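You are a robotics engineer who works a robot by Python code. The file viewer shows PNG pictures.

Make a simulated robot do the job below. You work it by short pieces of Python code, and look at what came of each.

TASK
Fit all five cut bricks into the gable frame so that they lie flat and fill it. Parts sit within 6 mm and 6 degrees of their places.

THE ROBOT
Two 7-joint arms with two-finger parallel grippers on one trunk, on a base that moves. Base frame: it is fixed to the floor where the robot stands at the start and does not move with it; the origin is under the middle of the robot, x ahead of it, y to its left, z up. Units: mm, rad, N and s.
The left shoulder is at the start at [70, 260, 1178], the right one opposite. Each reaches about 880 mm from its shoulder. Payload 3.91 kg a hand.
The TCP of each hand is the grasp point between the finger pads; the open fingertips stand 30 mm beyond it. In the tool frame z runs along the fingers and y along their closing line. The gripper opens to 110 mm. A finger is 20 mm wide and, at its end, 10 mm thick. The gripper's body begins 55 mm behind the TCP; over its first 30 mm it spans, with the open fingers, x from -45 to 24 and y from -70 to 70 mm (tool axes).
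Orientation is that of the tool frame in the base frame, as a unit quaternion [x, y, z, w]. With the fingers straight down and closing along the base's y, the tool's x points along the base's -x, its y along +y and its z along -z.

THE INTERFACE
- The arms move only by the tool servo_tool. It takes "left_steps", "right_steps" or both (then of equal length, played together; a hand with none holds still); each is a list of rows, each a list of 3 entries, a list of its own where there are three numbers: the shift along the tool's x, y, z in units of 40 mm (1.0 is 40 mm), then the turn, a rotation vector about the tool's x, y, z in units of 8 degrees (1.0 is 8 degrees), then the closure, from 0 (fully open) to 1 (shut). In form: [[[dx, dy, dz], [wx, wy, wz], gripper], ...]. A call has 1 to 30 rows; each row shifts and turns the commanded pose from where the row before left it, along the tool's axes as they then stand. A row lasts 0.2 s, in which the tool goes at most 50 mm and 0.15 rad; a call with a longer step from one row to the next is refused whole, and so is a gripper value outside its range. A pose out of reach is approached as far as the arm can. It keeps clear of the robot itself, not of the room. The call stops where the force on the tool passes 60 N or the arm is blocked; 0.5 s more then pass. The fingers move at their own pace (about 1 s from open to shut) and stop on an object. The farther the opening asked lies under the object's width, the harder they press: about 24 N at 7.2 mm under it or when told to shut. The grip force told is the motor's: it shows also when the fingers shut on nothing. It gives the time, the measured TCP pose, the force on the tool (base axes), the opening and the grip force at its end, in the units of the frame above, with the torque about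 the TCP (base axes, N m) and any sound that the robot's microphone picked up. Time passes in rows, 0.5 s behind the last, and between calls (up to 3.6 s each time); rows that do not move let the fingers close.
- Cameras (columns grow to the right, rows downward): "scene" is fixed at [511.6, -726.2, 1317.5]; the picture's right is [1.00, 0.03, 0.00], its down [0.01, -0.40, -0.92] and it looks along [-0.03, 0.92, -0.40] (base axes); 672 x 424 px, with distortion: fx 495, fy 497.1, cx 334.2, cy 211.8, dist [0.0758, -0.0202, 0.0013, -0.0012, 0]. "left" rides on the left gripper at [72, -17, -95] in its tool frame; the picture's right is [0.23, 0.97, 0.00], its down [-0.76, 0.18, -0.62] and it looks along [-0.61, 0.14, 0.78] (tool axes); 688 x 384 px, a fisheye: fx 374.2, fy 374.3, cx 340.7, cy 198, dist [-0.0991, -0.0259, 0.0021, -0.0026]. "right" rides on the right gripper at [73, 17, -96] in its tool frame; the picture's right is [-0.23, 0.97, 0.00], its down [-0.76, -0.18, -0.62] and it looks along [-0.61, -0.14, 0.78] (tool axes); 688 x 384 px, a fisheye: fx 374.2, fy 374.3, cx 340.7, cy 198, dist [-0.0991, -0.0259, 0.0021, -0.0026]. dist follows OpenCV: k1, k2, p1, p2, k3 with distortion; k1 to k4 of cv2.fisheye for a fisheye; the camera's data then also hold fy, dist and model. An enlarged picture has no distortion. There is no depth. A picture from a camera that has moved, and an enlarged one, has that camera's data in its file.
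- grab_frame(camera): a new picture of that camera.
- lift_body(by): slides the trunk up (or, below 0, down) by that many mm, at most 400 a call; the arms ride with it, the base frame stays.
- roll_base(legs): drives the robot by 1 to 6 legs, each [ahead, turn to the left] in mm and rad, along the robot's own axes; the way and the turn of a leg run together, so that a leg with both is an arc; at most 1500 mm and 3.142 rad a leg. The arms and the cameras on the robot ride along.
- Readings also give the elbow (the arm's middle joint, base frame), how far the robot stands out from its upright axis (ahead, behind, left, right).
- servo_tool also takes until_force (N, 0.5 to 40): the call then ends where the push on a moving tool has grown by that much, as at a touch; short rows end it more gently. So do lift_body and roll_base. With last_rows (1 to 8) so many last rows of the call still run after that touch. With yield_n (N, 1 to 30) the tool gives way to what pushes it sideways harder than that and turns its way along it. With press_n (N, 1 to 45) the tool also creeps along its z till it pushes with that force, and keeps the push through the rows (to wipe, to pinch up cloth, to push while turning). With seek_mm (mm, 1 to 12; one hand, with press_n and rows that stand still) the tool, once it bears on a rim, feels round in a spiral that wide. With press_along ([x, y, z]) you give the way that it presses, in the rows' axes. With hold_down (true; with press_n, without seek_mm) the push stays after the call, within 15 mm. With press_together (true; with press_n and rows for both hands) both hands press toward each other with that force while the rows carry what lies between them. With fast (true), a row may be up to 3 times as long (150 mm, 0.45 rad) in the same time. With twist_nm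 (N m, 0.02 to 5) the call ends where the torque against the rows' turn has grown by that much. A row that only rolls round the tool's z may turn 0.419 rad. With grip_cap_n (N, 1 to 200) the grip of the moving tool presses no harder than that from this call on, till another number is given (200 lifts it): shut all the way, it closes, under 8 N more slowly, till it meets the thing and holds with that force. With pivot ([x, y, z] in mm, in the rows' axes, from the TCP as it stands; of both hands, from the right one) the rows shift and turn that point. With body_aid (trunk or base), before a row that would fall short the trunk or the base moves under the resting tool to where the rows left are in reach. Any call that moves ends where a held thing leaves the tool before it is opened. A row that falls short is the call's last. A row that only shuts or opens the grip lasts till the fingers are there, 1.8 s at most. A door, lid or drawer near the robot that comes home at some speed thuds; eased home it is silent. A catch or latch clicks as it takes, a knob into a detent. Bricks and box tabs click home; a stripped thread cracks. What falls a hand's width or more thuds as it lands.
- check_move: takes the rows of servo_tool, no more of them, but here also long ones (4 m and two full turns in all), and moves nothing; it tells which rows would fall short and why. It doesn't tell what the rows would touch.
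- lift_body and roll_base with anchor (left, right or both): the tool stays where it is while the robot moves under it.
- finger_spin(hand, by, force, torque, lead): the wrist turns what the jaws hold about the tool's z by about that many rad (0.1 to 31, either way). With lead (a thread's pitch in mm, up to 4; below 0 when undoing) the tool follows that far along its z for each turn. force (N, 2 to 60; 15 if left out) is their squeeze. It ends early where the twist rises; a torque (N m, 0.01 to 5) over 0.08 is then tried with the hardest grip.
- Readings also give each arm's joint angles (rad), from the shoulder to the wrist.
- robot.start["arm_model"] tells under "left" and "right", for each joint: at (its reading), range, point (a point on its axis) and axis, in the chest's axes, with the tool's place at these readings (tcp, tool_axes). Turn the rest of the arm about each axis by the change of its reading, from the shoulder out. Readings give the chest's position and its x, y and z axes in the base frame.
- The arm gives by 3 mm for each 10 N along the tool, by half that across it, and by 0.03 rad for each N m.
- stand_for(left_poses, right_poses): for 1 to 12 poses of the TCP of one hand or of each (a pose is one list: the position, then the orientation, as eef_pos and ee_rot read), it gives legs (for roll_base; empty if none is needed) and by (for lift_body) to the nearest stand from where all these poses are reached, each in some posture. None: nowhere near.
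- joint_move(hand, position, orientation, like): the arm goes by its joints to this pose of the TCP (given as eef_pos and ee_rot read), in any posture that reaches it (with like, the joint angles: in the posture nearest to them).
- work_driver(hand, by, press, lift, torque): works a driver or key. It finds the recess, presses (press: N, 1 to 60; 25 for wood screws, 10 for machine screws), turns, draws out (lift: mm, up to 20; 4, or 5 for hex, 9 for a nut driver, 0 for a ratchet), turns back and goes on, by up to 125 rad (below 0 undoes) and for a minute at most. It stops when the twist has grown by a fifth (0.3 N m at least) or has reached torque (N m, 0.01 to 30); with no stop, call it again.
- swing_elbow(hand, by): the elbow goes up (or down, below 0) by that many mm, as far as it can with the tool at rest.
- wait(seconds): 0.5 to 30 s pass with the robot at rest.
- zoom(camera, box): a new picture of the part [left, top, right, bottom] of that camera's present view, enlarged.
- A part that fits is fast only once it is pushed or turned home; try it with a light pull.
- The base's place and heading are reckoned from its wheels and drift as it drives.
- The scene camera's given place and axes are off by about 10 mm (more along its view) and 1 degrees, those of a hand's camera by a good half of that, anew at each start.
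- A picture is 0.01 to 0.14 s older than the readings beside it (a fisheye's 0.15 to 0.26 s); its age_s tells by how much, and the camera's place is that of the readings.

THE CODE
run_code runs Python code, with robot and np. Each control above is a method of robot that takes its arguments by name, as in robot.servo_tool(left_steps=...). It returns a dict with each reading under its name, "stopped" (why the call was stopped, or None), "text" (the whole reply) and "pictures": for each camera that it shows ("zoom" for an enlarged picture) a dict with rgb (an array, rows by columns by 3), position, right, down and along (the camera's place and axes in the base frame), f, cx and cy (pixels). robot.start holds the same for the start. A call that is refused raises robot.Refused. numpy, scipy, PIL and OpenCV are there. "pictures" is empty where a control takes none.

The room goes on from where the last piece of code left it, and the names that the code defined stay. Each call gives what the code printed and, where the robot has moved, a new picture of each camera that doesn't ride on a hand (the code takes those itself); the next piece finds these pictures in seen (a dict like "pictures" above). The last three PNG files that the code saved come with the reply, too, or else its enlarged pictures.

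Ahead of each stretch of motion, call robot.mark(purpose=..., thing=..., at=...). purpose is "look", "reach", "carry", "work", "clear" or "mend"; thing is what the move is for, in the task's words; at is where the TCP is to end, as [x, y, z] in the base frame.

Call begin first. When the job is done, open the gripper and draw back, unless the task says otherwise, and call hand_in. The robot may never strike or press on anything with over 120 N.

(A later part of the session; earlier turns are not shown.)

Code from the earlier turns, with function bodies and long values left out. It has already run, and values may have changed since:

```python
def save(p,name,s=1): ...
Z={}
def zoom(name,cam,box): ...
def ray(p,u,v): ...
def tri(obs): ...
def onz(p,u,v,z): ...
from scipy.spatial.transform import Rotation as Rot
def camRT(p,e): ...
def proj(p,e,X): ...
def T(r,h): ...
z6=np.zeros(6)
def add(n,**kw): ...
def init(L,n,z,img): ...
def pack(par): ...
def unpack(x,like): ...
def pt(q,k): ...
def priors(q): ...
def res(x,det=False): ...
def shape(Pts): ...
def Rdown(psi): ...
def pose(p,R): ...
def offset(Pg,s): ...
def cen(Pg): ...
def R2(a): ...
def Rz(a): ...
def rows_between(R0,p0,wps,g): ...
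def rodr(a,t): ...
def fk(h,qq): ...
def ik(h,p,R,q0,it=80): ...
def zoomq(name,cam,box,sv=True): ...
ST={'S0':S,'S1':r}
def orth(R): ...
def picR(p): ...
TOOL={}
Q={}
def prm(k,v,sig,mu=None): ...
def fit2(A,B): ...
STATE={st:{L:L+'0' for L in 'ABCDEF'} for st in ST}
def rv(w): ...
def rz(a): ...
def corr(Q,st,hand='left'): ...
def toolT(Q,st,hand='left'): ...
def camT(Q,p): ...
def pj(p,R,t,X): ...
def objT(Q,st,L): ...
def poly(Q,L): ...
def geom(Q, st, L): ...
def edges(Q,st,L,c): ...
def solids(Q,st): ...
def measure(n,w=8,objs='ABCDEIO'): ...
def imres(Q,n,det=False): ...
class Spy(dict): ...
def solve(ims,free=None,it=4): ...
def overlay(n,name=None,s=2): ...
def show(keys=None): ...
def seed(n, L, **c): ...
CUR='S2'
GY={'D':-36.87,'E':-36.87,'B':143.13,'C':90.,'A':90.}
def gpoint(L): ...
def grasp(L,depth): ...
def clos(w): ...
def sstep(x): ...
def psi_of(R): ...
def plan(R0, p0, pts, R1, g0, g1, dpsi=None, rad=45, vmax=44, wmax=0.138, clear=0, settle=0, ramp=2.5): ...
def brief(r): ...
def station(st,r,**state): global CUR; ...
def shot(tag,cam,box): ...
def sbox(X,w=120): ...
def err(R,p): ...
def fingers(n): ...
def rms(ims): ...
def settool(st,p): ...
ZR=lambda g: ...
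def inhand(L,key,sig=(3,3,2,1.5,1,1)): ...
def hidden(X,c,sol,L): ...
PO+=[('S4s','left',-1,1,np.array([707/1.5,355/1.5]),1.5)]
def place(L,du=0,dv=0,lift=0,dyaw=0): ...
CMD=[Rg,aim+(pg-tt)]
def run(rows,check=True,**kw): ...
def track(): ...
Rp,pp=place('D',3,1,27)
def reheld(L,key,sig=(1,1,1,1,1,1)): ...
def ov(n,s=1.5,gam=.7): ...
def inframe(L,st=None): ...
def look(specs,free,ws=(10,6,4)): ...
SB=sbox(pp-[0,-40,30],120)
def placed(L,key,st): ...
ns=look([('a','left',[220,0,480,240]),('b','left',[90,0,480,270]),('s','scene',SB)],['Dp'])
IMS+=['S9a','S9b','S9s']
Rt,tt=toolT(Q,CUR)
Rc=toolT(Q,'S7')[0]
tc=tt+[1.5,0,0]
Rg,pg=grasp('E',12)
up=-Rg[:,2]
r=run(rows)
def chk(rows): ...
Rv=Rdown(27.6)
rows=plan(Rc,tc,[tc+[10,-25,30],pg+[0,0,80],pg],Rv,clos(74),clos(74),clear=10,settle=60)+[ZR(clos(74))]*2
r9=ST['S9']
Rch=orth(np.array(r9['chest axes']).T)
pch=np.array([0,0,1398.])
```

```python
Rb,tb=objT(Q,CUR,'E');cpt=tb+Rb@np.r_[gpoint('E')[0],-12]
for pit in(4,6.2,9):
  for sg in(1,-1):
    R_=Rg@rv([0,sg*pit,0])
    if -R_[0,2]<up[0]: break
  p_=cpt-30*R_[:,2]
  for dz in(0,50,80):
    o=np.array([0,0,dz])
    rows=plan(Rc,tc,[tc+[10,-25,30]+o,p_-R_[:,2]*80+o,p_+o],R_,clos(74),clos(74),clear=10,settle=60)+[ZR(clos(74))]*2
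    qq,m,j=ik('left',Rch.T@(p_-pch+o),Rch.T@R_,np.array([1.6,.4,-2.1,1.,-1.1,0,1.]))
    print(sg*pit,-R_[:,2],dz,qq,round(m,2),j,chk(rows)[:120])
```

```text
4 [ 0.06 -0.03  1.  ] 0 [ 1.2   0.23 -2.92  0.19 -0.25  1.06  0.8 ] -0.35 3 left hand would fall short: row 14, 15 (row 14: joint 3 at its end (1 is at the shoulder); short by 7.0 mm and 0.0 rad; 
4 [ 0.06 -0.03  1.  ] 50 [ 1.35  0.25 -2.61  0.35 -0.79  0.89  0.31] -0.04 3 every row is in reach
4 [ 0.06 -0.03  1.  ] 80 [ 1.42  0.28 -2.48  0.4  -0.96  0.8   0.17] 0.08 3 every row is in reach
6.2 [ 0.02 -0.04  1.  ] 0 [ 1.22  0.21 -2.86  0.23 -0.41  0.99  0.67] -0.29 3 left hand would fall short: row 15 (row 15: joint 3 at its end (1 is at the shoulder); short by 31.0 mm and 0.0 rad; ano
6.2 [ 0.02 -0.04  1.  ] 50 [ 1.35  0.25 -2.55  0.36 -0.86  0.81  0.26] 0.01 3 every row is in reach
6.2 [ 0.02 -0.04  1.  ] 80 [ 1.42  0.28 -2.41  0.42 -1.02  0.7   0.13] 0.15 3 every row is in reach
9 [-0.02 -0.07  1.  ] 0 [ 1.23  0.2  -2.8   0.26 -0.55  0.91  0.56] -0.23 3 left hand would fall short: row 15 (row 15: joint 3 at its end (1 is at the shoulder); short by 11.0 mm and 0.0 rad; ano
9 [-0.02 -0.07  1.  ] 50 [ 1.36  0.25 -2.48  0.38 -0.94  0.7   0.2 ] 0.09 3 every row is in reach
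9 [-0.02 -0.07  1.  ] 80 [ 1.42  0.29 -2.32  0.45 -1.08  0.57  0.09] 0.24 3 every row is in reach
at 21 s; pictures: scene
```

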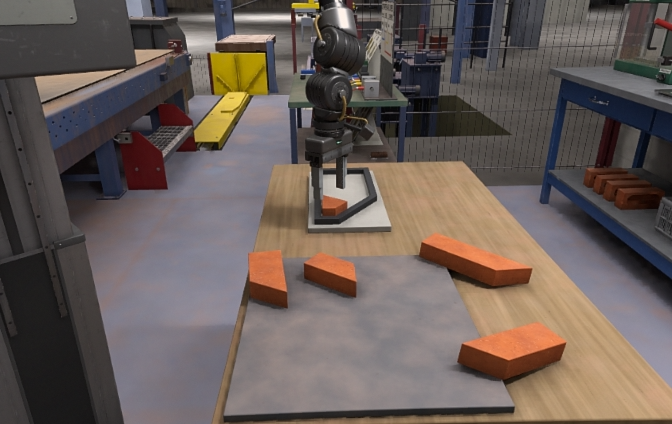

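```python
def grasp(L,depth,pit=0):
    R,t=objT(Q,CUR,L);g,w=gpoint(L);Rg=R@Rdown(GY[L])@rv([0,pit,0])
    return Rg,t+R@np.r_[g,-depth]-30*Rg[:,2]
Rg,pg=grasp('E',12,6.2);up=-Rg[:,2]
rows=plan(Rc,tc,[tc+[10,-30,28],pg+up*35+[0,0,80]],Rg,clos(74),clos(74),clear=10)
robot.mark(purpose='reach',thing='long raking cut brick',at=pg.round().tolist())
r=run(rows)
r=robot.lift_body(by=-80);brief(r);CMD[1]=CMD[1]-[0,0,80]
def station(st,r,**state):
    global CUR
    ST[st]=r;STATE[st]={**STATE[CUR],**state}
    p=robot.grab_frame(camera='left')['pictures']['left'];p['cam']='left';p['st']=st;Z[st+'raw']=p;settool(st,p)
    prm('n_'+st,z6,[2,2,1.5,.2,.2,.2]);CUR=st
station('S10',r)
ns=look([('a','left',[200,0,500,260]),('b','left',[90,0,480,270]),('s','scene',sbox(pg+[0,0,-5],150))],[],ws=(16,8,4))
for n in ns: ov(n,1.2)
print(fingers('S10s'))
Rt,tt=toolT(Q,CUR);print(Rt.T@(pg-tt),np.degrees(Rot.from_matrix(Rg@Rt.T).as_rotvec()))
```

```text
15 rows
{'stopped': None, 'clock': 24.5, 'left_eef_pos': [752.5, -203.5, 1023.5], 'left_ee_rot': [0.971, 0.236, -0.009, -0.021], 'left_force': [-0.6, -0.1, -0.3], 'left_ft_torque': [0.0, -0.02, 0.0], 'left_grip_width': 73.9, 'left_grasp_force': 0.1, 'left_joint angles': [1.463, 0.3, -2.257, 0.38, -1.203, 0.609, -0.042], 'left_elbow': [551.0, -81.4, 1340.2], 'robot x, y, heading': [-0.9, 1.3, -0.833], 'chest position': [-0.6, -0.1, 1397.4]}
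["left joints allow a turn about the tool's z of: [3.316, -3.142]"]
{'stopped': None, 'clock': 26.1, 'left_eef_pos': [752.2, -201.7, 944.8], 'left_ee_rot': [0.972, 0.235, -0.008, -0.022], 'left_force': [0.3, -0.1, 1.0], 'left_ft_torque': [-0.01, -0.02, 0.01], 'left_grip_width': 73.9, 'left_grasp_force': 0.0, 'left_joint angles': [1.461, 0.3, -2.253, 0.379, -1.204, 0.606, -0.047], 'left_elbow': [548.5, -83.6, 1258.9], 'robot x, y, heading': [-0.9, 1.2, -0.833], 'chest position': [0.0, 0.7, 1318.9]}
(38, 0.55115834203478, 0.0)
n_S10 [-0.058, -3.035, -0.31, 0.062, -0.185, -0.103] +- [0.13, 0.14, 0.19, 0.13, 0.12, 0.04]
{'S10a': (8, 0.31), 'S10b': (12, 0.3), 'S10s': (18, 0.66)}
true-cmd [2.17 1.02 3.01] [-0.25 -0.1  -0.  ] read-cmd [2.23 4.05 3.32]
{(1, -1): [284.1, 98.0], (-1, -1): [238.1, 115.4], (1, 1): [483.4, 241.7], (-1, 1): [435.7, 262.6]}
[-2.38 -0.12 38.01] [0.25 0.1  0.  ]
at 26 s; pictures: scene, S10a_o.png, S10b_o.png, S10s_o.png
```

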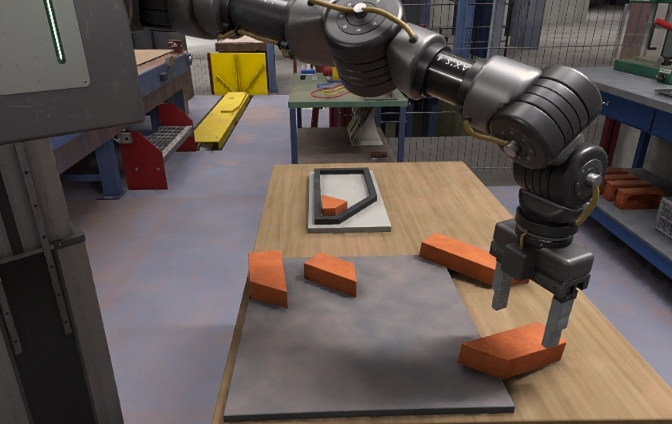

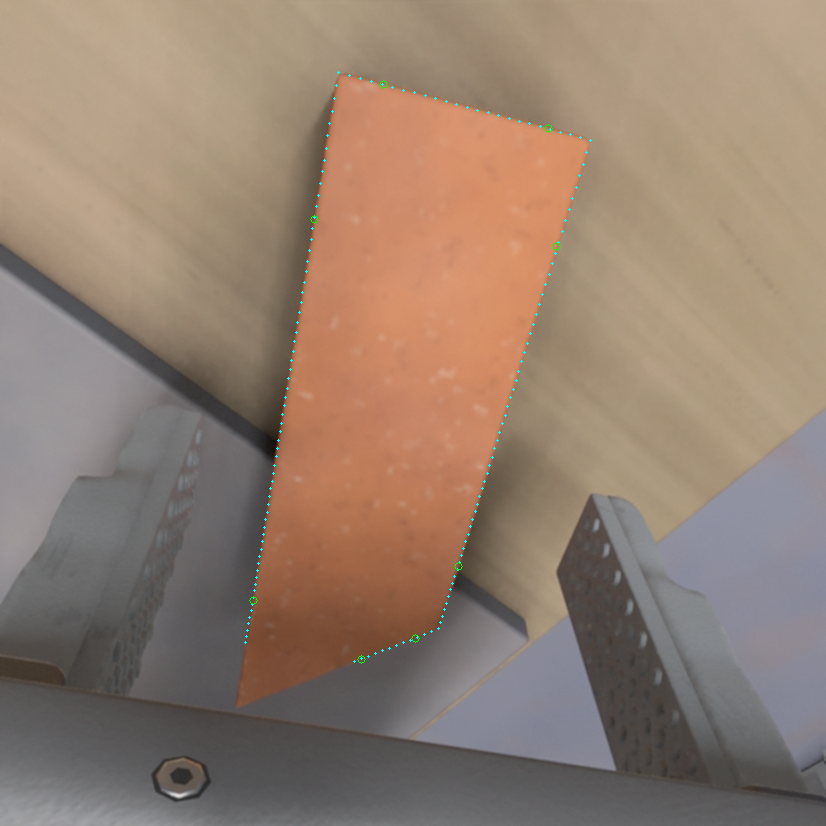

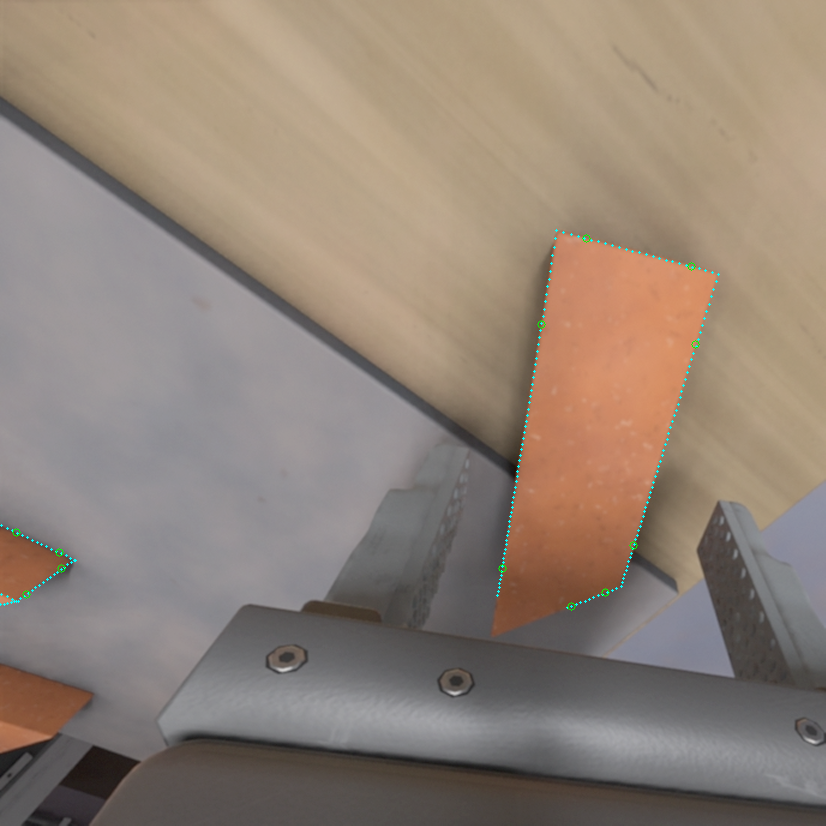

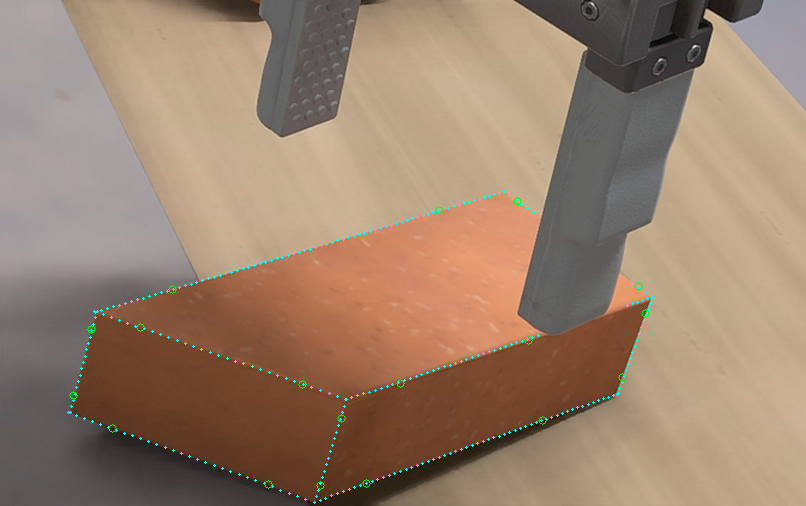

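```python
IMS+=ns;PO+=[('S10s','left',1,-1,np.array([336,119])/1.2,1.5),('S10s','left',-1,-1,np.array([281,138])/1.2,1.5),('S10s','left',-1,1,np.array([518,315])/1.2,1.5)]
CMD[:]=[Rt,tt]
r=run(plan(Rt,tt,[pg],Rg,clos(74),clos(74),vmax=24)+[ZR(1.0)])
station('S11',r);Q['n_S11']=Q['n_S10'].copy();inhand('E','Eh11')
ns=look([('a','left',[200,0,500,260]),('s','scene',sbox(pg+[0,0,-20],150))],['Eh11'],ws=(18,8,4))
for n in ns: ov(n,1.2)
print(objT(Q,CUR,'E')[1],Q['E0'])
```

```text
5 rows
{'stopped': None, 'clock': 28.5, 'left_eef_pos': [750.3, -201.4, 905.3], 'left_ee_rot': [0.971, 0.236, -0.007, -0.024], 'left_force': [-0.8, -1.0, -0.1], 'left_ft_torque': [-0.01, -0.03, 0.0], 'left_grip_width': 47.5, 'left_grasp_force': 23.6, 'left_joint angles': [1.389, 0.265, -2.374, 0.337, -1.073, 0.702, 0.049], 'left_elbow': [540.7, -91.0, 1229.8], 'robot x, y, heading': [-0.9, 1.2, -0.833], 'chest position': [0.3, 0.2, 1318.9]}
["left joints allow a turn about the tool's z of: [3.316, -2.967]"]
(22, 0.3221035776068746, 0.0)
Eh11 [1.889, 1.134, 36.673, -16.592, 0.176, 6.535] +- [0.06, 0.08, 0.09, 0.28, 0.29, 0.21]
n_S11 [-1.163, -2.132, -0.015, -0.003, 0.016, 0.031] +- [0.38, 0.79, 0.68, 0.19, 0.19, 0.13]
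{'S11a': (6, 0.03), 'S11s': (16, 0.46)}
true-cmd [-1.24  1.52 -1.5 ] [-0.05  0.13  0.02] read-cmd [-0.08  3.65 -1.48]
[ 749.32 -198.87  888.4 ] [ 750.05 -200.61   64.34  888.43   -0.3     6.86]
at 29 s; pictures: scene, S11a_o.png, S11s_o.png
```

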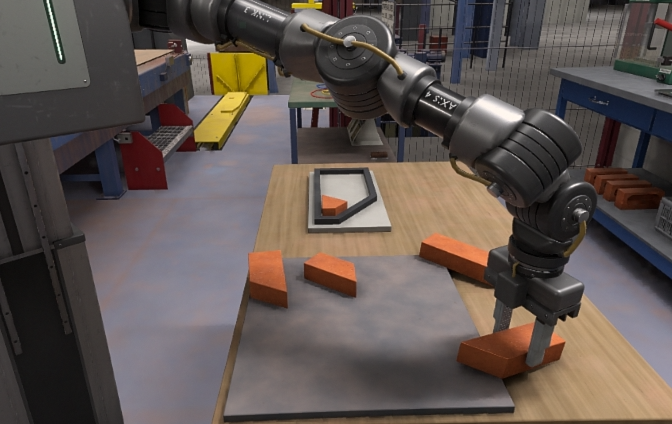

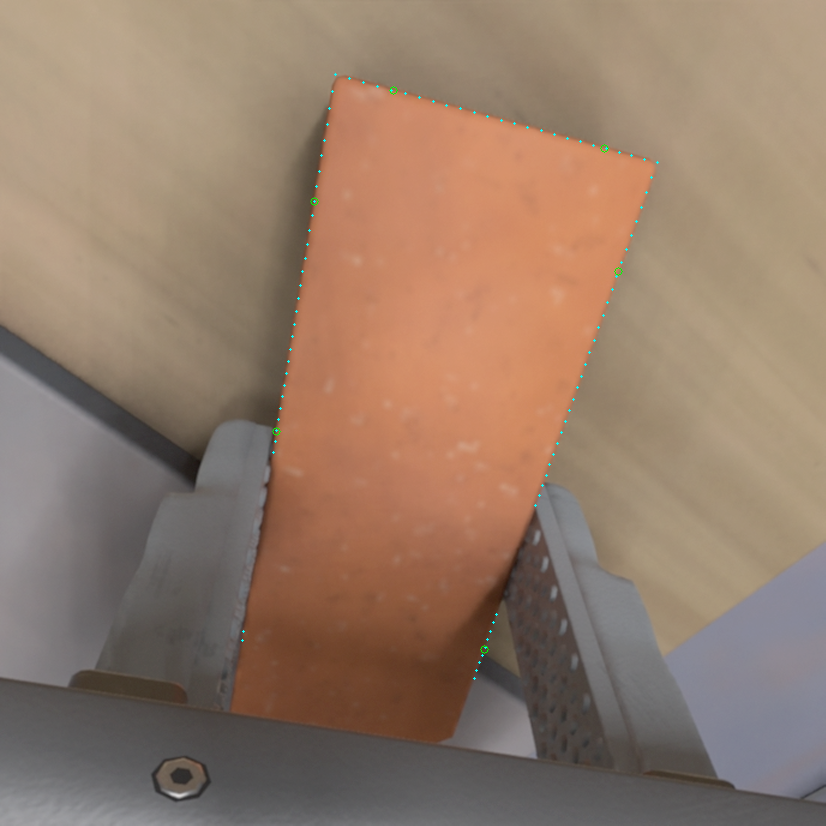

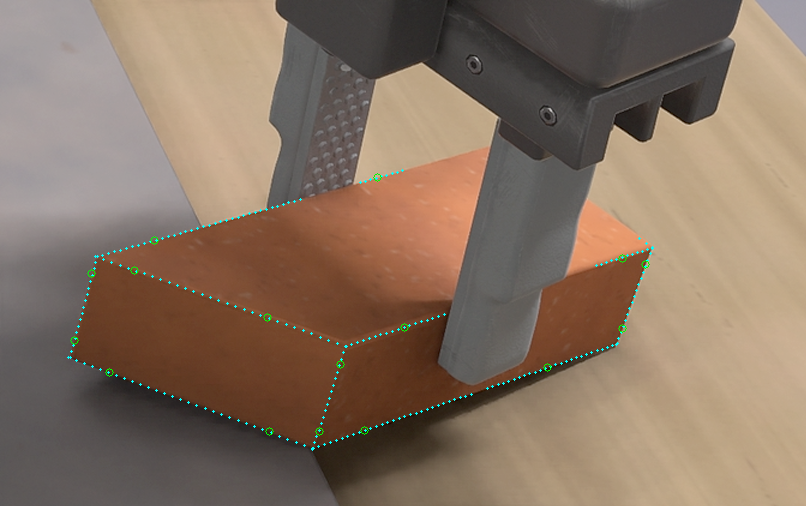

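```python
IMS+=ns
Rt,tt=toolT(Q,CUR);CMD[:]=[Rt,tt]
Rp,pp=place('E',2,.25,27)
robot.mark(purpose='carry',thing='long raking cut brick',at=place('E')[1].round().tolist())
r=robot.lift_body(by=80);brief(r);CMD[1]=CMD[1]+[0,0,80]
station('S12',r);reheld('E','Eh12')
ns=look([('a','left',[200,0,500,260]),('s','scene',sbox(pg+[0,0,55],170))],['Eh12'],ws=(14,8,4))
assert abs(Q['Eh12'][3]-Q['Eh11'][3])<2 and r['left_grip_width']>45
Rp,pp=place('E',2,.25,27)
Rt,tt=toolT(Q,CUR);tt=TOOL[CUR][1];CMD[:]=[Rt,tt]
rows=plan(Rt,tt,[pp+[0,0,42],pp],Rp,1,1,settle=25)+[ZR(1.)]*3
r=run(rows)
station('S13',r);reheld('E','Eh13')
SB=[292,155,412,240]
ns=look([('a','left',[200,0,500,260]),('b','left',[90,0,480,270]),('c','left',[220,0,600,270]),('s','scene',SB)],['Eh13'],ws=(12,7,4));inframe('E')
for n in ns[1:]: ov(n,1.5)
```

```text
{'stopped': None, 'clock': 30.1, 'left_eef_pos': [749.4, -202.2, 983.5], 'left_ee_rot': [0.971, 0.236, -0.007, -0.024], 'left_force': [-0.2, 0.0, -3.2], 'left_ft_torque': [0.01, -0.02, -0.01], 'left_grip_width': 47.5, 'left_grasp_force': 24.1, 'left_joint angles': [1.389, 0.267, -2.361, 0.335, -1.082, 0.693, 0.04], 'left_elbow': [541.2, -88.2, 1309.4], 'robot x, y, heading': [-0.9, 1.2, -0.833], 'chest position': [0.7, -0.5, 1398.4]}
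(36, 0.585529501595263, 0.05555555555555555)
Eh12 [2.119, 1.127, 36.58, -16.782, -0.249, 6.382] +- [0.06, 0.08, 0.09, 0.28, 0.31, 0.2]
n_S12 [-1.404, -1.84, 1.791, -0.009, -0.035, 0.062] +- [0.42, 0.85, 0.6, 0.19, 0.19, 0.14]
{'S12a': (6, 0.2), 'S12s': (30, 0.77)}
true-cmd [ 0.17  0.15 -0.71] [ 0.06 -0.02 -0.02] read-cmd [ 1.58  1.99 -2.5 ]
20 rows
{'stopped': None, 'clock': 34.7, 'left_eef_pos': [529.0, 385.5, 938.2], 'left_ee_rot': [0.952, -0.303, 0.051, 0.014], 'left_force': [-0.3, -0.2, -4.6], 'left_mean force': [0.04, -0.12, -4.01], 'left_ft_torque': [-0.03, 0.0, 0.0], 'left_grip_width': 47.5, 'left_grasp_force': 23.6, 'left_joint angles': [1.288, 1.972, -2.402, 1.827, -0.37, -0.117, -1.641], 'left_elbow': [415.2, 460.7, 1409.8], 'robot x, y, heading': [-0.9, 1.2, -0.833], 'chest position': [0.7, 0.3, 1398.8]}
["left joints allow a turn about the tool's z of: [1.396, -5.061]"]
(126, 0.6886773316961153, 0.023809523809523808)
Eh13 [2.098, 1.407, 36.619, -16.421, -0.467, 6.712] +- [0.04, 0.05, 0.06, 0.11, 0.22, 0.12]
n_S13 [-0.875, -1.109, -0.195, -0.094, -0.123, -0.059] +- [0.1, 0.1, 0.06, 0.04, 0.08, 0.03]
{'S13a': (20, 0.53), 'S13b': (20, 0.34), 'S13c': (28, 0.34), 'S13s': (58, 0.68)}
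true-cmd [ 0.94 -2.32 -0.27] [0.13 0.05 0.01] read-cmd [ 1.82 -1.22 -0.07]
E du -0.05 dv 1.25 lift 27.08 yaw 0.03 tilt [0.15 0.44]
at 35 s; pictures: scene, S13b_o.png, S13c_o.png, S13s_o.png
```

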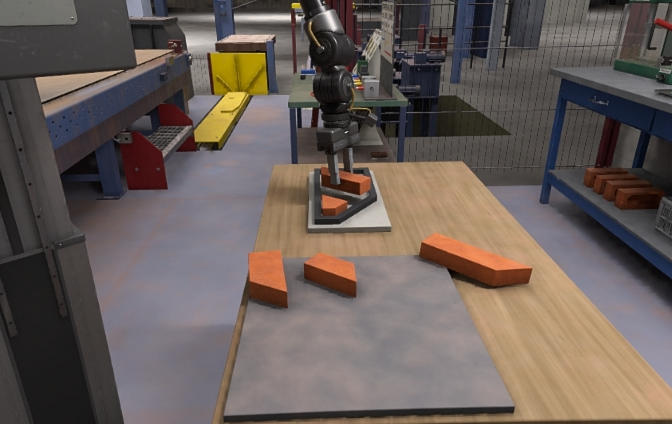

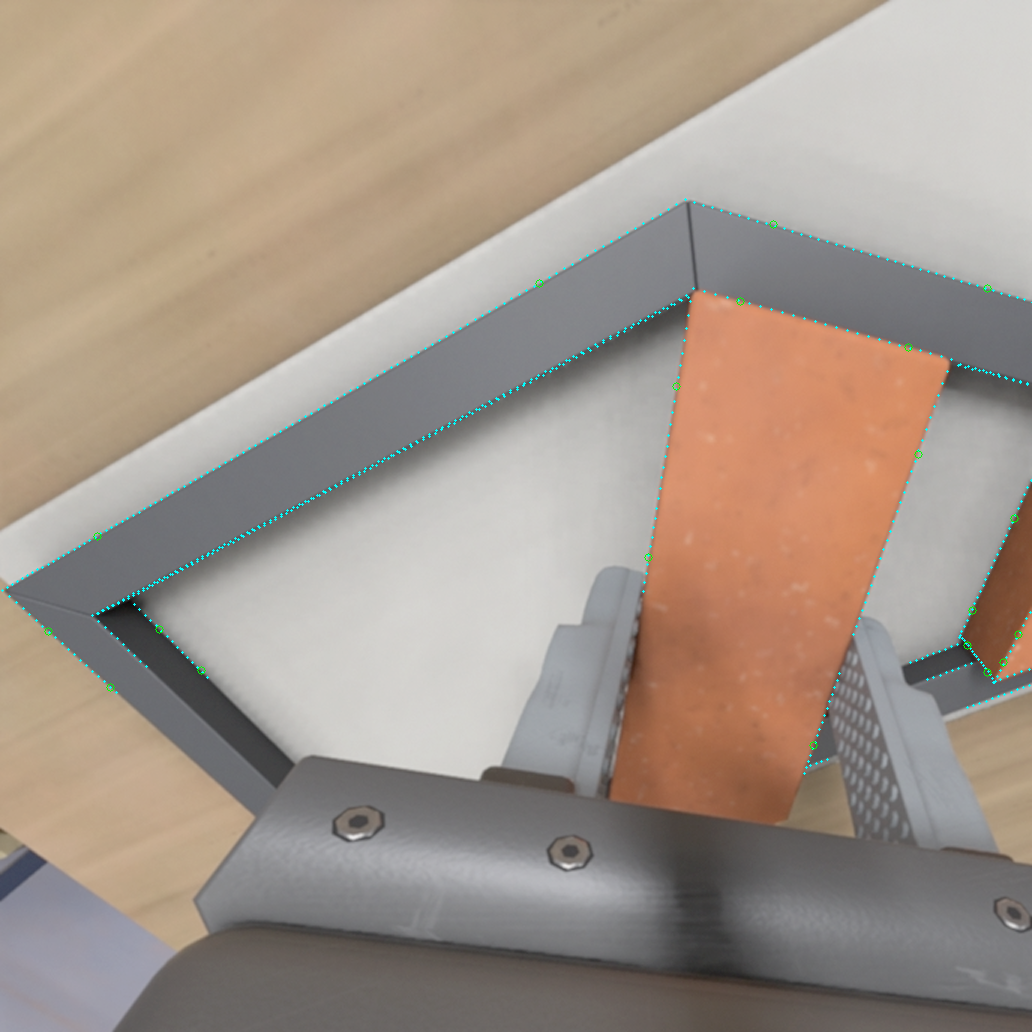

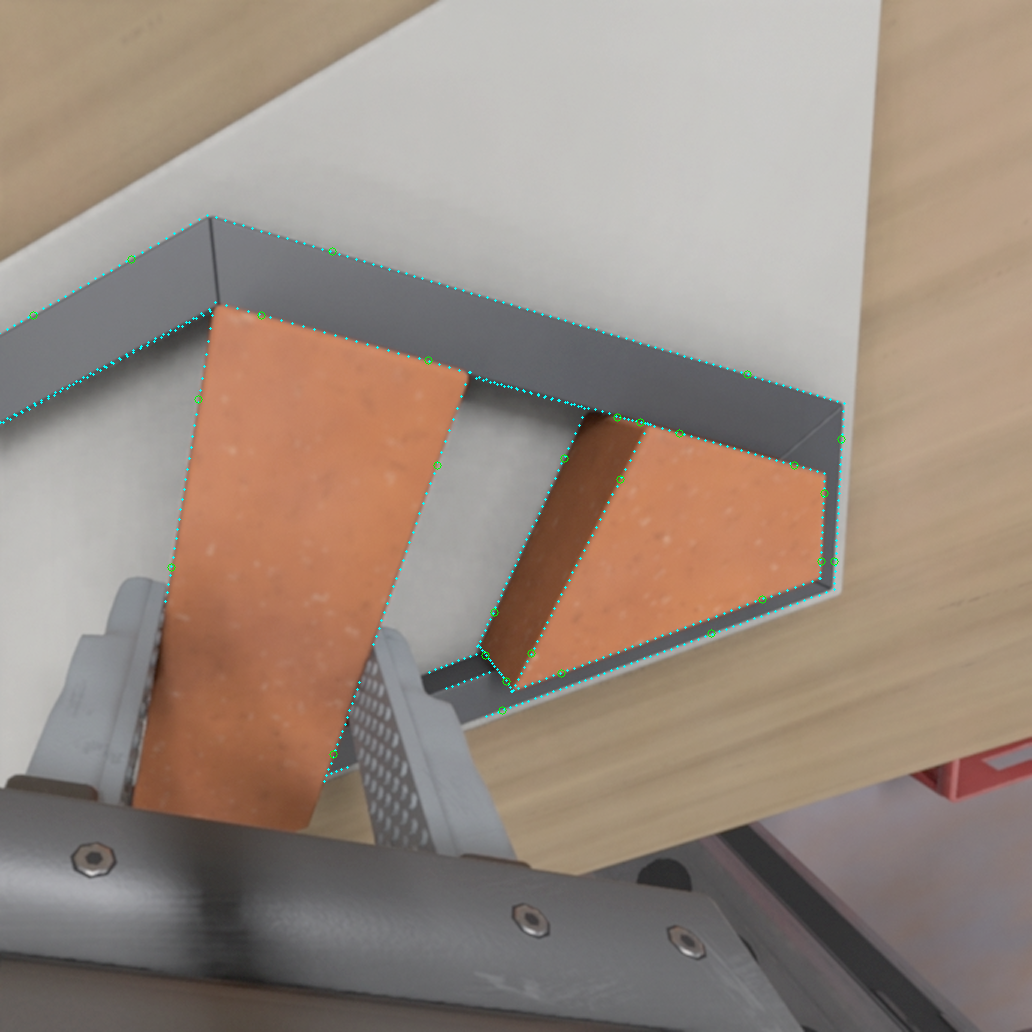

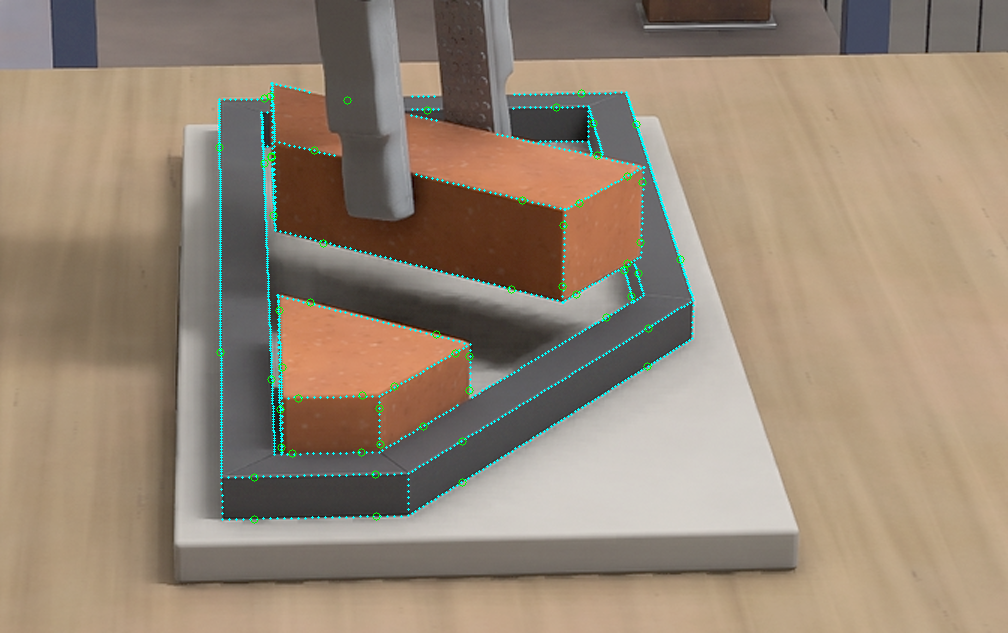

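```python
IMS+=ns
def gaps(L,others):
    R,t=objT(Q,CUR,L);Pg=poly(Q,L);B=(np.c_[Pg,-np.ones(4)*Q['h']]@R.T+t)[:,:2];o={}
    def nrm(Pw): e=np.roll(Pw,-1,0)-Pw;e/=np.linalg.norm(e,axis=1)[:,None];return np.c_[e[:,1],-e[:,0]]
    I=geom(Q,CUR,'I')[0][:5,:2];N=nrm(I)
    for i,k in enumerate(['end0','slope','top','end1','base']): o[k]=float(((I[i]-B)@N[i]).min())
    for M in others:
        W=geom(Q,CUR,M)[0][:4,:2]
        o[M]=float(max([((B-W[i])@n).min() for i,n in enumerate(nrm(W))]+[((W-B[i])@n).min() for i,n in enumerate(nrm(B))]))
    o={k:round(v,2) for k,v in o.items() if v<12};print('gaps',o);return min(o.values())
V4=[('a','left',[200,0,500,260]),('b','left',[90,0,480,270]),('c','left',[220,0,600,270]),('s','scene',SB)]
def nxt(): return 'S%d'%(int(CUR[1:])+1)
def lookheld(L,r,others,ws=(8,4),sig=(.3,.3,.3,.3,.3,.3)):
    prev=CUR;station(nxt(),r);Q['n_'+CUR]=Q['n_'+prev].copy();k=L+'h'+CUR[1:];reheld(L,k,sig)
    ns=look(V4,[k],ws=ws);inframe(L);return ns,gaps(L,others)
def step(L,du,dv,lift,vmax=4.5,still=1,uf=5,via=None):
    Rt,tt=toolT(Q,CUR);CMD[:]=[Rt,tt];Rp,p=place(L,du,dv,lift)
    pts=([place(L,*via)[1]] if via else [])+[p]
    return run(plan(Rt,tt,pts,Rp,1,1,vmax=vmax,rad=3,ramp=1.5)+[ZR(1.)]*still,until_force=uf)
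gaps('E','D')
r=step('E',1.3,.1,16.5)
ns,g=lookheld('E',r,'D')
if g>.9 and not r['stopped']:
    r=step('E',.2,0,-1.0,still=0)
    ns,g=lookheld('E',r,'D')
ov(ns[2]);ov(ns[3])
```

```text
gaps {'slope': 0.73, 'top': 1.12, 'base': 2.59}
5 rows
{'stopped': None, 'clock': 36.0, 'left_eef_pos': [527.8, 387.9, 928.8], 'left_ee_rot': [0.951, -0.303, 0.056, 0.013], 'left_force': [0.3, -0.4, -3.9], 'left_ft_torque': [0.02, 0.0, -0.03], 'left_grip_width': 47.5, 'left_grasp_force': 23.7, 'left_joint angles': [1.314, 1.957, -2.466, 1.806, -0.325, -0.119, -1.644], 'left_elbow': [419.1, 456.5, 1407.4], 'robot x, y, heading': [-0.9, 1.2, -0.833], 'chest position': [0.7, 0.3, 1398.8]}
["left joints allow a turn about the tool's z of: [1.396, -5.061]"]
(124, 0.67845210335107, 0.04032258064516129)
Eh14 [2.14, 1.392, 36.615, -16.661, -0.666, 6.775] +- [0.04, 0.05, 0.06, 0.1, 0.18, 0.13]
n_S14 [0.054, -1.105, 0.338, -0.005, -0.184, -0.077] +- [0.1, 0.1, 0.06, 0.04, 0.09, 0.03]
{'S14a': (18, 0.64), 'S14b': (18, 0.35), 'S14c': (28, 0.42), 'S14s': (60, 0.91)}
true-cmd [0.26 0.2  1.44] [ 0.12 -0.09  0.05] read-cmd [0.21 1.31 1.1 ]
E du 1.48 dv 0.44 lift 17.71 yaw 0.04 tilt [-0.01  0.08]
gaps {'slope': 2.08, 'top': 1.73, 'base': 1.97}
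6 rows
{'stopped': "stopped in row 6 (left hand): the force on the tool changed by as much as was asked; the commanded pose now lies on the row's line, as far along as the tool got", 'clock': 38.0, 'left_eef_pos': [526.3, 386.5, 910.8], 'left_ee_rot': [0.951, -0.302, 0.06, 0.012], 'left_force': [0.4, -0.6, -3.9], 'left_ft_torque': [-0.02, 0.02, 0.03], 'left_grip_width': 47.5, 'left_grasp_force': 24.6, 'left_joint angles': [1.162, 1.824, -2.529, 1.778, -0.094, -0.119, -1.559], 'left_elbow': [460.8, 437.3, 1405.2], 'robot x, y, heading': [-0.9, 1.2, -0.833], 'chest position': [0.7, -0.3, 1399.0]}
["left joints allow a turn about the tool's z of: [1.396, -4.538]", "stopped in row 6 (left hand): the force on the tool changed by as much as was asked; the commanded pose now lies on the row's line, as far along as the tool got"]
(120, 0.7193813887298264, 0.041666666666666664)
Eh15 [2.191, 1.362, 36.675, -16.739, -0.686, 6.972] +- [0.04, 0.05, 0.06, 0.1, 0.19, 0.13]
n_S15 [-0.734, -0.459, 0.998, 0.031, -0.001, -0.136] +- [0.08, 0.09, 0.06, 0.04, 0.09, 0.03]
{'S15a': (16, 0.63), 'S15b': (18, 0.38), 'S15c': (28, 1.01), 'S15s': (58, 0.67)}
true-cmd [-1.2   1.23  2.12] [ 0.   -0.09 -0.06] read-cmd [-0.46  1.69  1.12]
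E du 1.39 dv -1.11 lift 1.06 yaw 0.00 tilt [0.1  0.08]
gaps {'slope': 3.32, 'top': 3.3, 'base': 0.45}
at 38 s; pictures: scene, S15c_o.png, S15s_o.png
```

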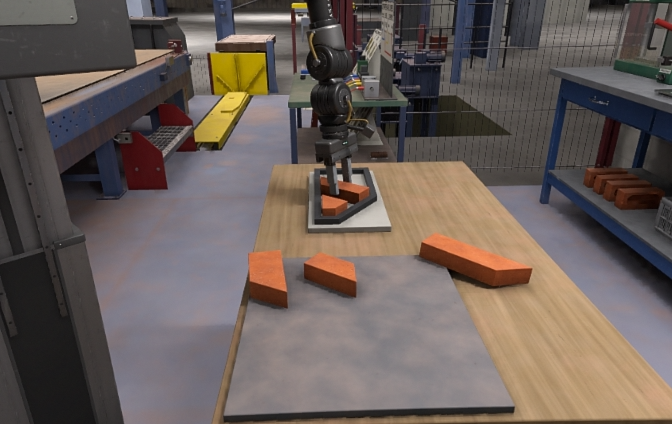

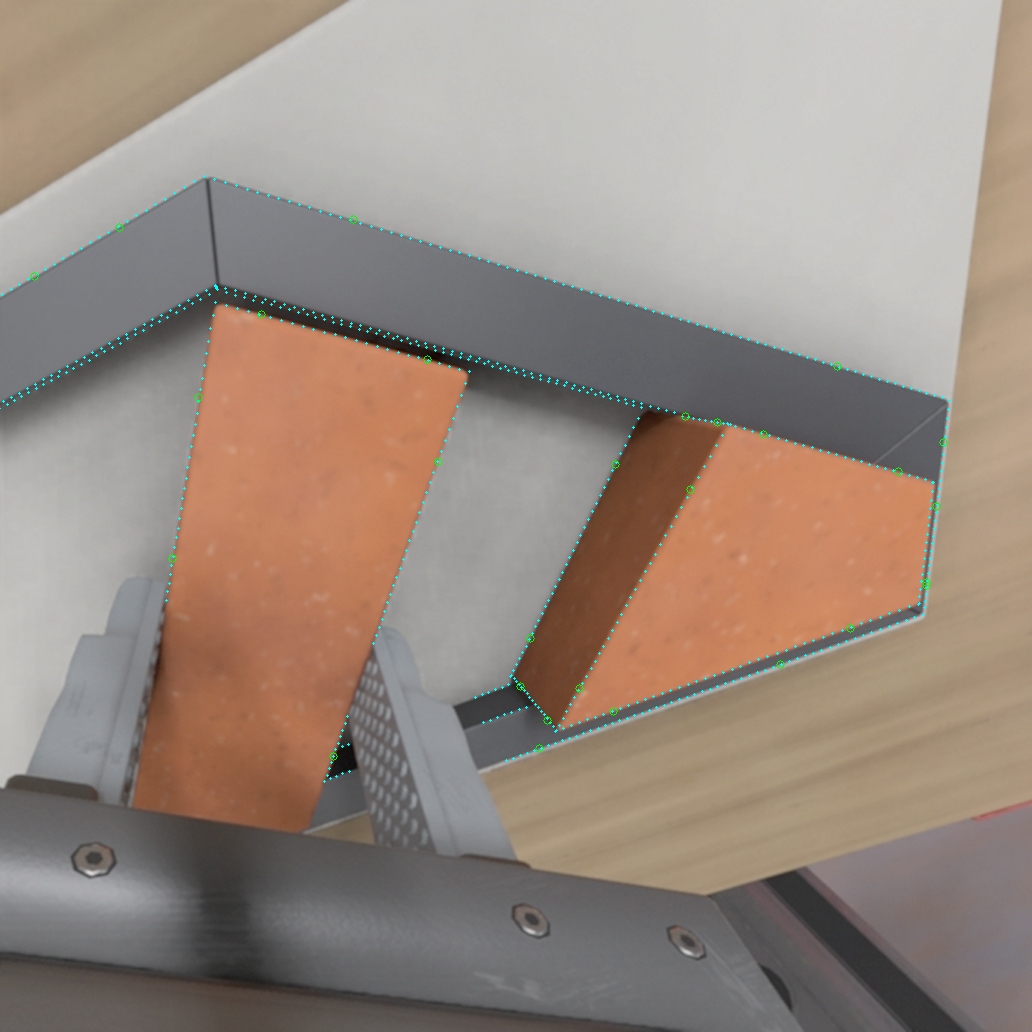

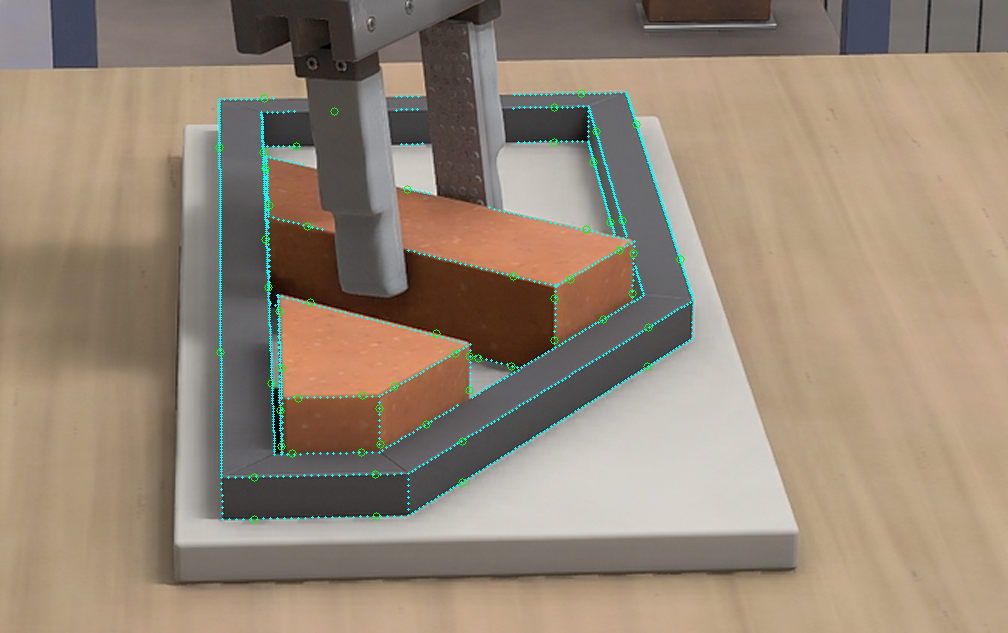

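```python
IMS+=ns;last=CUR
def release(L,name,w,rise=38):
    last=CUR;Rt,tt=toolT(Q,CUR);CMD[:]=[Rt,tt]
    robot.mark(purpose='clear',thing=name,at=(tt+[0,0,rise]).round().tolist())
    r=run([ZR(clos(w))]+plan(Rt,tt,[tt+[0,0,rise]],Rt,clos(w),clos(w)))
    station(nxt(),r);placed(L,L+'p',last);Q['n_'+CUR]=Q['n_'+last].copy()
    ns=look(V4,[L+'p']);inframe(L);return ns
ns=release('E','long raking cut brick',68);gaps('E','D');IMS+=ns
ov(ns[3])
Rc,tc=CMD[0].copy(),CMD[1].copy()
Rg,pg=grasp('B',7);print(pg,psi_of(Rg))
robot.mark(purpose='reach',thing='short raking cut brick',at=pg.round().tolist())
r=run(plan(Rc,tc,[tc+[0,-30,15],pg+[0,0,50],pg+[0,0,22]],Rg,clos(68),clos(68),settle=15)+[ZR(clos(68))]*2)
station(nxt(),r)
ns=look([('a','left',[200,0,500,260]),('c','left',[220,0,600,270]),('s','scene',sbox(pg+[0,0,-10],130))],[],ws=(14,8,4))
ov(ns[1],1.2);ov(ns[2],1.5);print(fingers(ns[2]))
Rt,tt=toolT(Q,CUR);print(Rt.T@(pg-tt),np.degrees(Rot.from_matrix(Rg@Rt.T).as_rotvec()))
```

```text
4 rows
{'stopped': None, 'clock': 39.5, 'left_eef_pos': [526.8, 385.0, 951.7], 'left_ee_rot': [0.951, -0.303, 0.059, 0.012], 'left_force': [-0.7, -0.1, -0.3], 'left_ft_torque': [-0.01, -0.03, 0.02], 'left_grip_width': 67.4, 'left_grasp_force': 0.0, 'left_joint angles': [1.091, 1.946, -2.309, 1.871, -0.258, -0.119, -1.597], 'left_elbow': [428.7, 449.6, 1435.8], 'robot x, y, heading': [-0.9, 1.2, -0.833], 'chest position': [-0.3, 0.2, 1398.9]}
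["left joints allow a turn about the tool's z of: [1.396, -4.887]"]
(140, 0.6926849875432612, 0.03571428571428571)
Ep [532.416, 385.186, 1.25] +- [0.05, 0.09, 0.06]
n_S16 [-1.406, -1.074, 0.398, 0.009, -0.234, -0.041] +- [0.12, 0.12, 0.06, 0.05, 0.08, 0.03]
{'S16a': (24, 0.56), 'S16b': (28, 0.36), 'S16c': (30, 0.36), 'S16s': (58, 0.76)}
true-cmd [-0.32 -2.43  0.87] [-0.03 -0.26  0.09] read-cmd [ 1.09 -1.35  0.47]
E du 0.90 dv -0.61 lift 0.00 yaw 0.10 tilt [0. 0.]
gaps {'slope': 2.52, 'top': 2.72, 'base': 0.88}
[504.16   1.59 915.11] -36.157991954813006
14 rows
{'stopped': None, 'clock': 42.8, 'left_eef_pos': [504.2, -0.7, 938.4], 'left_ee_rot': [0.951, -0.309, 0.0, 0.001], 'left_force': [0.0, 0.3, 0.7], 'left_mean force': [0.26, 0.03, -0.2], 'left_ft_torque': [-0.01, -0.01, 0.0], 'left_grip_width': 67.4, 'left_grasp_force': 0.1, 'left_joint angles': [1.203, 1.04, -1.899, 2.08, -1.066, -0.463, -0.419], 'left_elbow': [604.6, 184.1, 1312.5], 'robot x, y, heading': [-0.9, 1.2, -0.833], 'chest position': [0.2, 0.3, 1400.3]}
["left joints allow a turn about the tool's z of: [2.618, -3.316]"]
(62, 0.38002356269534454, 0.0)
n_S17 [-2.674, -0.409, 0.211, -0.256, 0.1, -0.002] +- [0.1, 0.13, 0.15, 0.1, 0.09, 0.05]
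{'S17a': (20, 0.39), 'S17c': (20, 0.26), 'S17s': (22, 0.55)}
true-cmd [ 1.41 -1.44  1.42] [-0.18  0.17  0.07] read-cmd [ 4.09 -1.03  1.21]
{(1, -1): [426.7, 174.6], (-1, -1): [379.5, 159.6], (1, 1): [307.5, 257.7], (-1, 1): [258.9, 240.7]}
[-1.98 -0.43 23.42] [ 0.18 -0.17 -0.07]
at 43 s; pictures: scene, S16s_o.png, S17c_o.png, S17s_o.png
```

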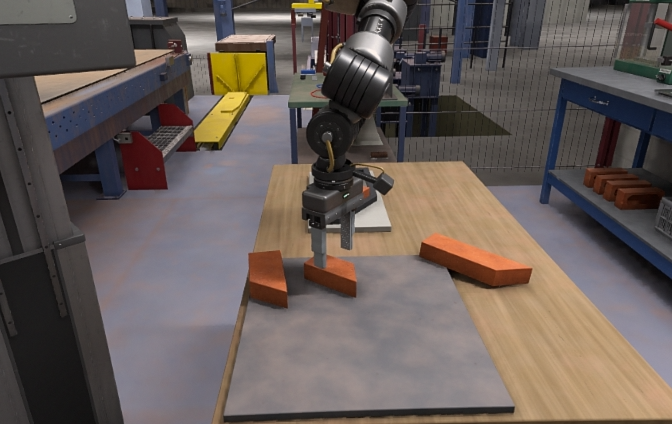

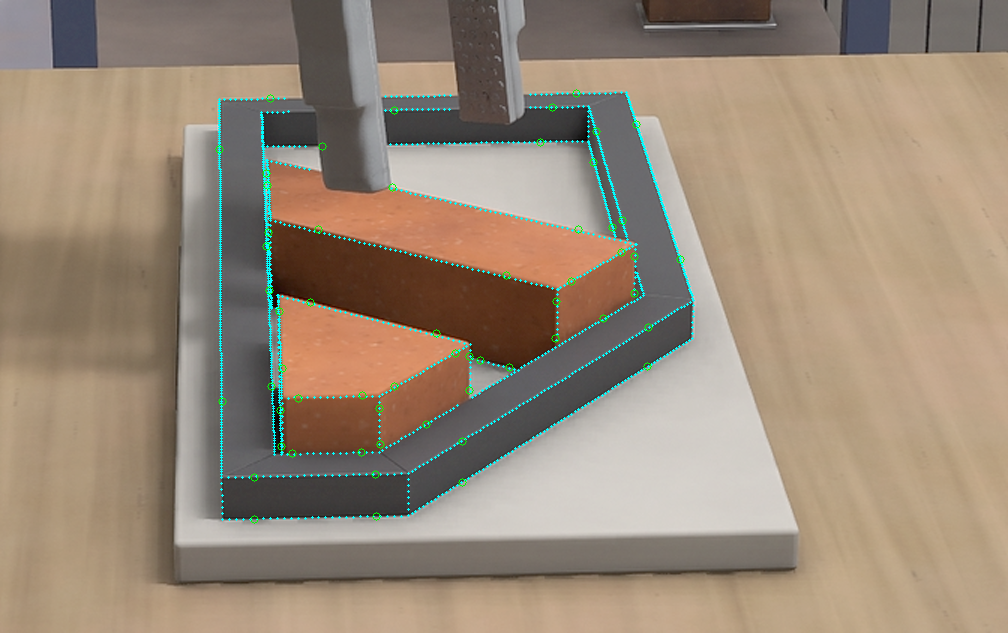

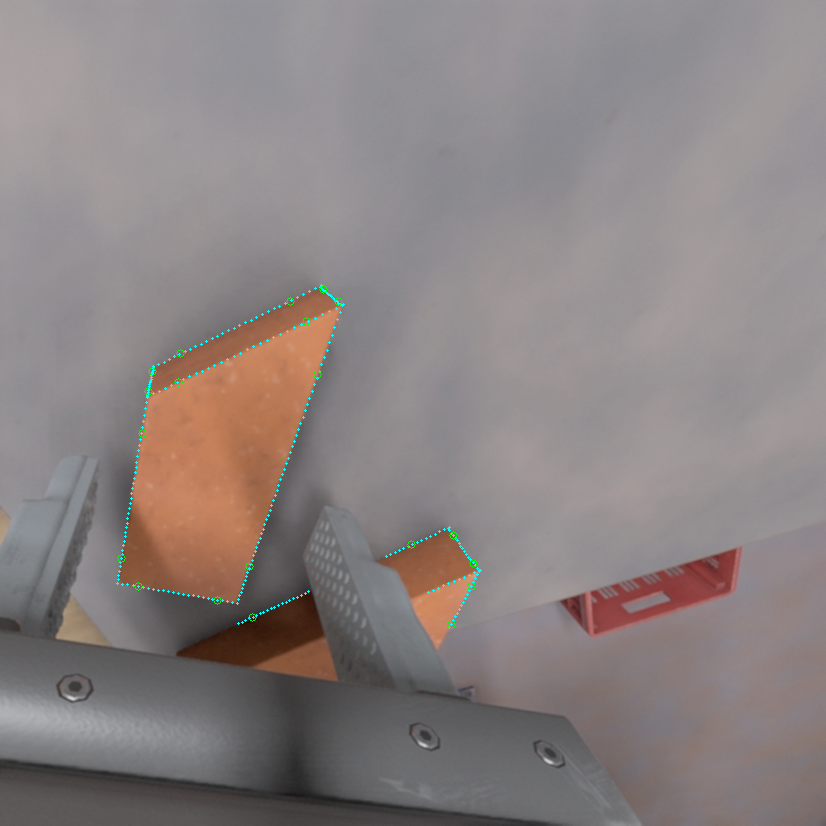

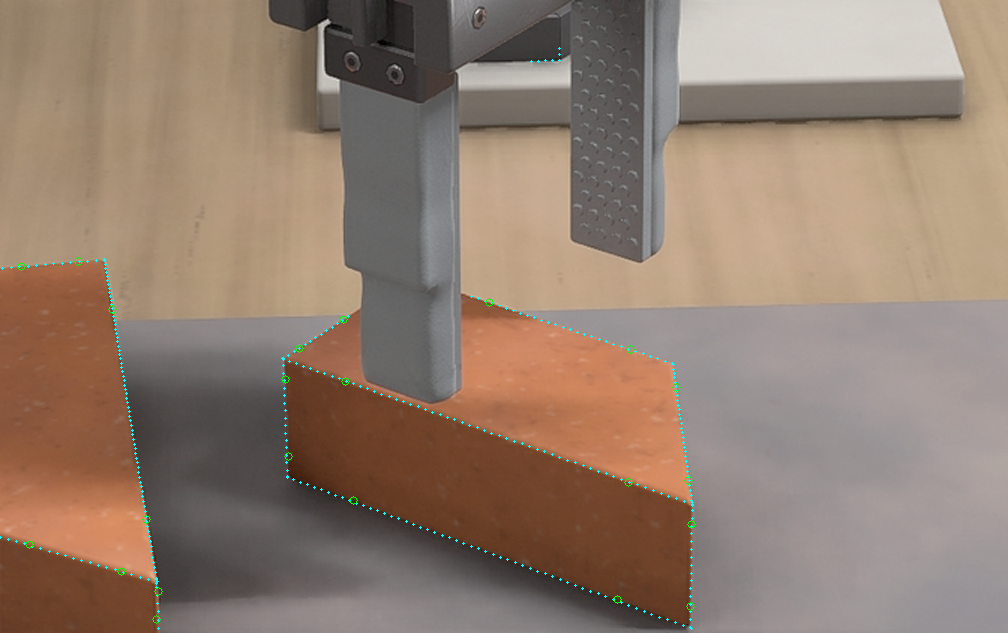

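```python
IMS+=ns
def depth(L):
    R,t=objT(Q,CUR,L);Rt,tt=toolT(Q,CUR);return -(R.T@(tt+Rt[:,2]*30-t))[2]
def shallow_grip(L,d,w,pit=0):
    Rg,pg=grasp(L,d,pit);Rt,tt=toolT(Q,CUR);CMD[:]=[Rt,tt];prev=CUR
    V=[('a','left',[200,0,500,260]),('c','left',[220,0,600,270]),('s','scene',sbox(pg+[0,0,-20],130))]
    r=run(plan(Rt,tt,[pg+[0,0,.6]],Rg,clos(w),clos(w),vmax=14)+[ZR(clos(w))])
    station(nxt(),r);Q['n_'+CUR]=Q['n_'+prev].copy();ns=look(V,[],ws=(10,4));dd=depth(L);print('depth',dd)
    rows=[]
    if not(d-.8<dd<d+1.3): rows=[[[0,0,(d-dd)/40],[0,0,0],clos(w)]]
    prev=CUR;r=run(rows+[ZR(1.)],check=False)
    station(nxt(),r);Q['n_'+CUR]=Q['n_'+prev].copy();k=L+'h'+CUR[1:];inhand(L,k);ns=look(V,[k],ws=(16,8,4));print('depth',depth(L));return ns
ns=shallow_grip('B',7,68)
ov(ns[0],1.2);ov(ns[2])
```

```text
5 rows
{'stopped': None, 'clock': 43.8, 'left_eef_pos': [499.7, 1.5, 914.9], 'left_ee_rot': [0.951, -0.309, 0.0, 0.001], 'left_force': [0.1, 0.1, -0.4], 'left_ft_torque': [-0.02, 0.01, -0.03], 'left_grip_width': 67.4, 'left_grasp_force': 0.0, 'left_joint angles': [1.145, 1.021, -1.904, 2.032, -1.007, -0.492, -0.466], 'left_elbow': [600.6, 183.3, 1298.1], 'robot x, y, heading': [-0.9, 1.2, -0.833], 'chest position': [0.3, 0.8, 1400.3]}
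["left joints allow a turn about the tool's z of: [2.618, -3.491]"]
(52, 0.3989393591351374, 0.0)
n_S18 [-0.189, -1.332, 2.613, -0.088, 0.021, -0.151] +- [0.08, 0.1, 0.2, 0.14, 0.09, 0.06]
{'S18a': (14, 0.44), 'S18c': (18, 0.29), 'S18s': (20, 0.5)}
true-cmd [-2.76  0.51  1.93] [-0.03  0.19  0.09] read-cmd [-2.57  1.84 -0.68]
depth 4.471846441705679
2 rows
{'stopped': None, 'clock': 45.0, 'left_eef_pos': [500.3, 2.8, 915.8], 'left_ee_rot': [0.951, -0.309, 0.0, 0.001], 'left_force': [-0.1, 0.9, 0.1], 'left_ft_torque': [0.0, 0.02, -0.02], 'left_grip_width': 48.0, 'left_grasp_force': 23.4, 'left_joint angles': [1.141, 1.021, -1.904, 2.026, -1.004, -0.492, -0.469], 'left_elbow': [600.1, 182.2, 1299.7], 'robot x, y, heading': [-0.9, 1.2, -0.833], 'chest position': [-0.0, 0.8, 1400.3]}
["left joints allow a turn about the tool's z of: [2.618, -3.491]"]
(58, 0.3831359737177706, 0.0)
Bh19 [2.463, -1.455, -143.199, -22.53, 0.247, -0.068] +- [0.07, 0.05, 0.07, 0.2, 0.2, 0.14]
n_S19 [-1.03, -0.29, 1.176, -0.07, -0.056, -0.103] +- [0.13, 0.27, 0.21, 0.16, 0.13, 0.11]
{'S19a': (16, 0.44), 'S19c': (20, 0.25), 'S19s': (22, 0.39)}
true-cmd [-2.72  0.65  1.47] [-0.08  0.1   0.04] read-cmd [-1.69  0.94  0.29]
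depth 7.473104187060026
at 45 s; pictures: scene, S19a_o.png, S19s_o.png
```

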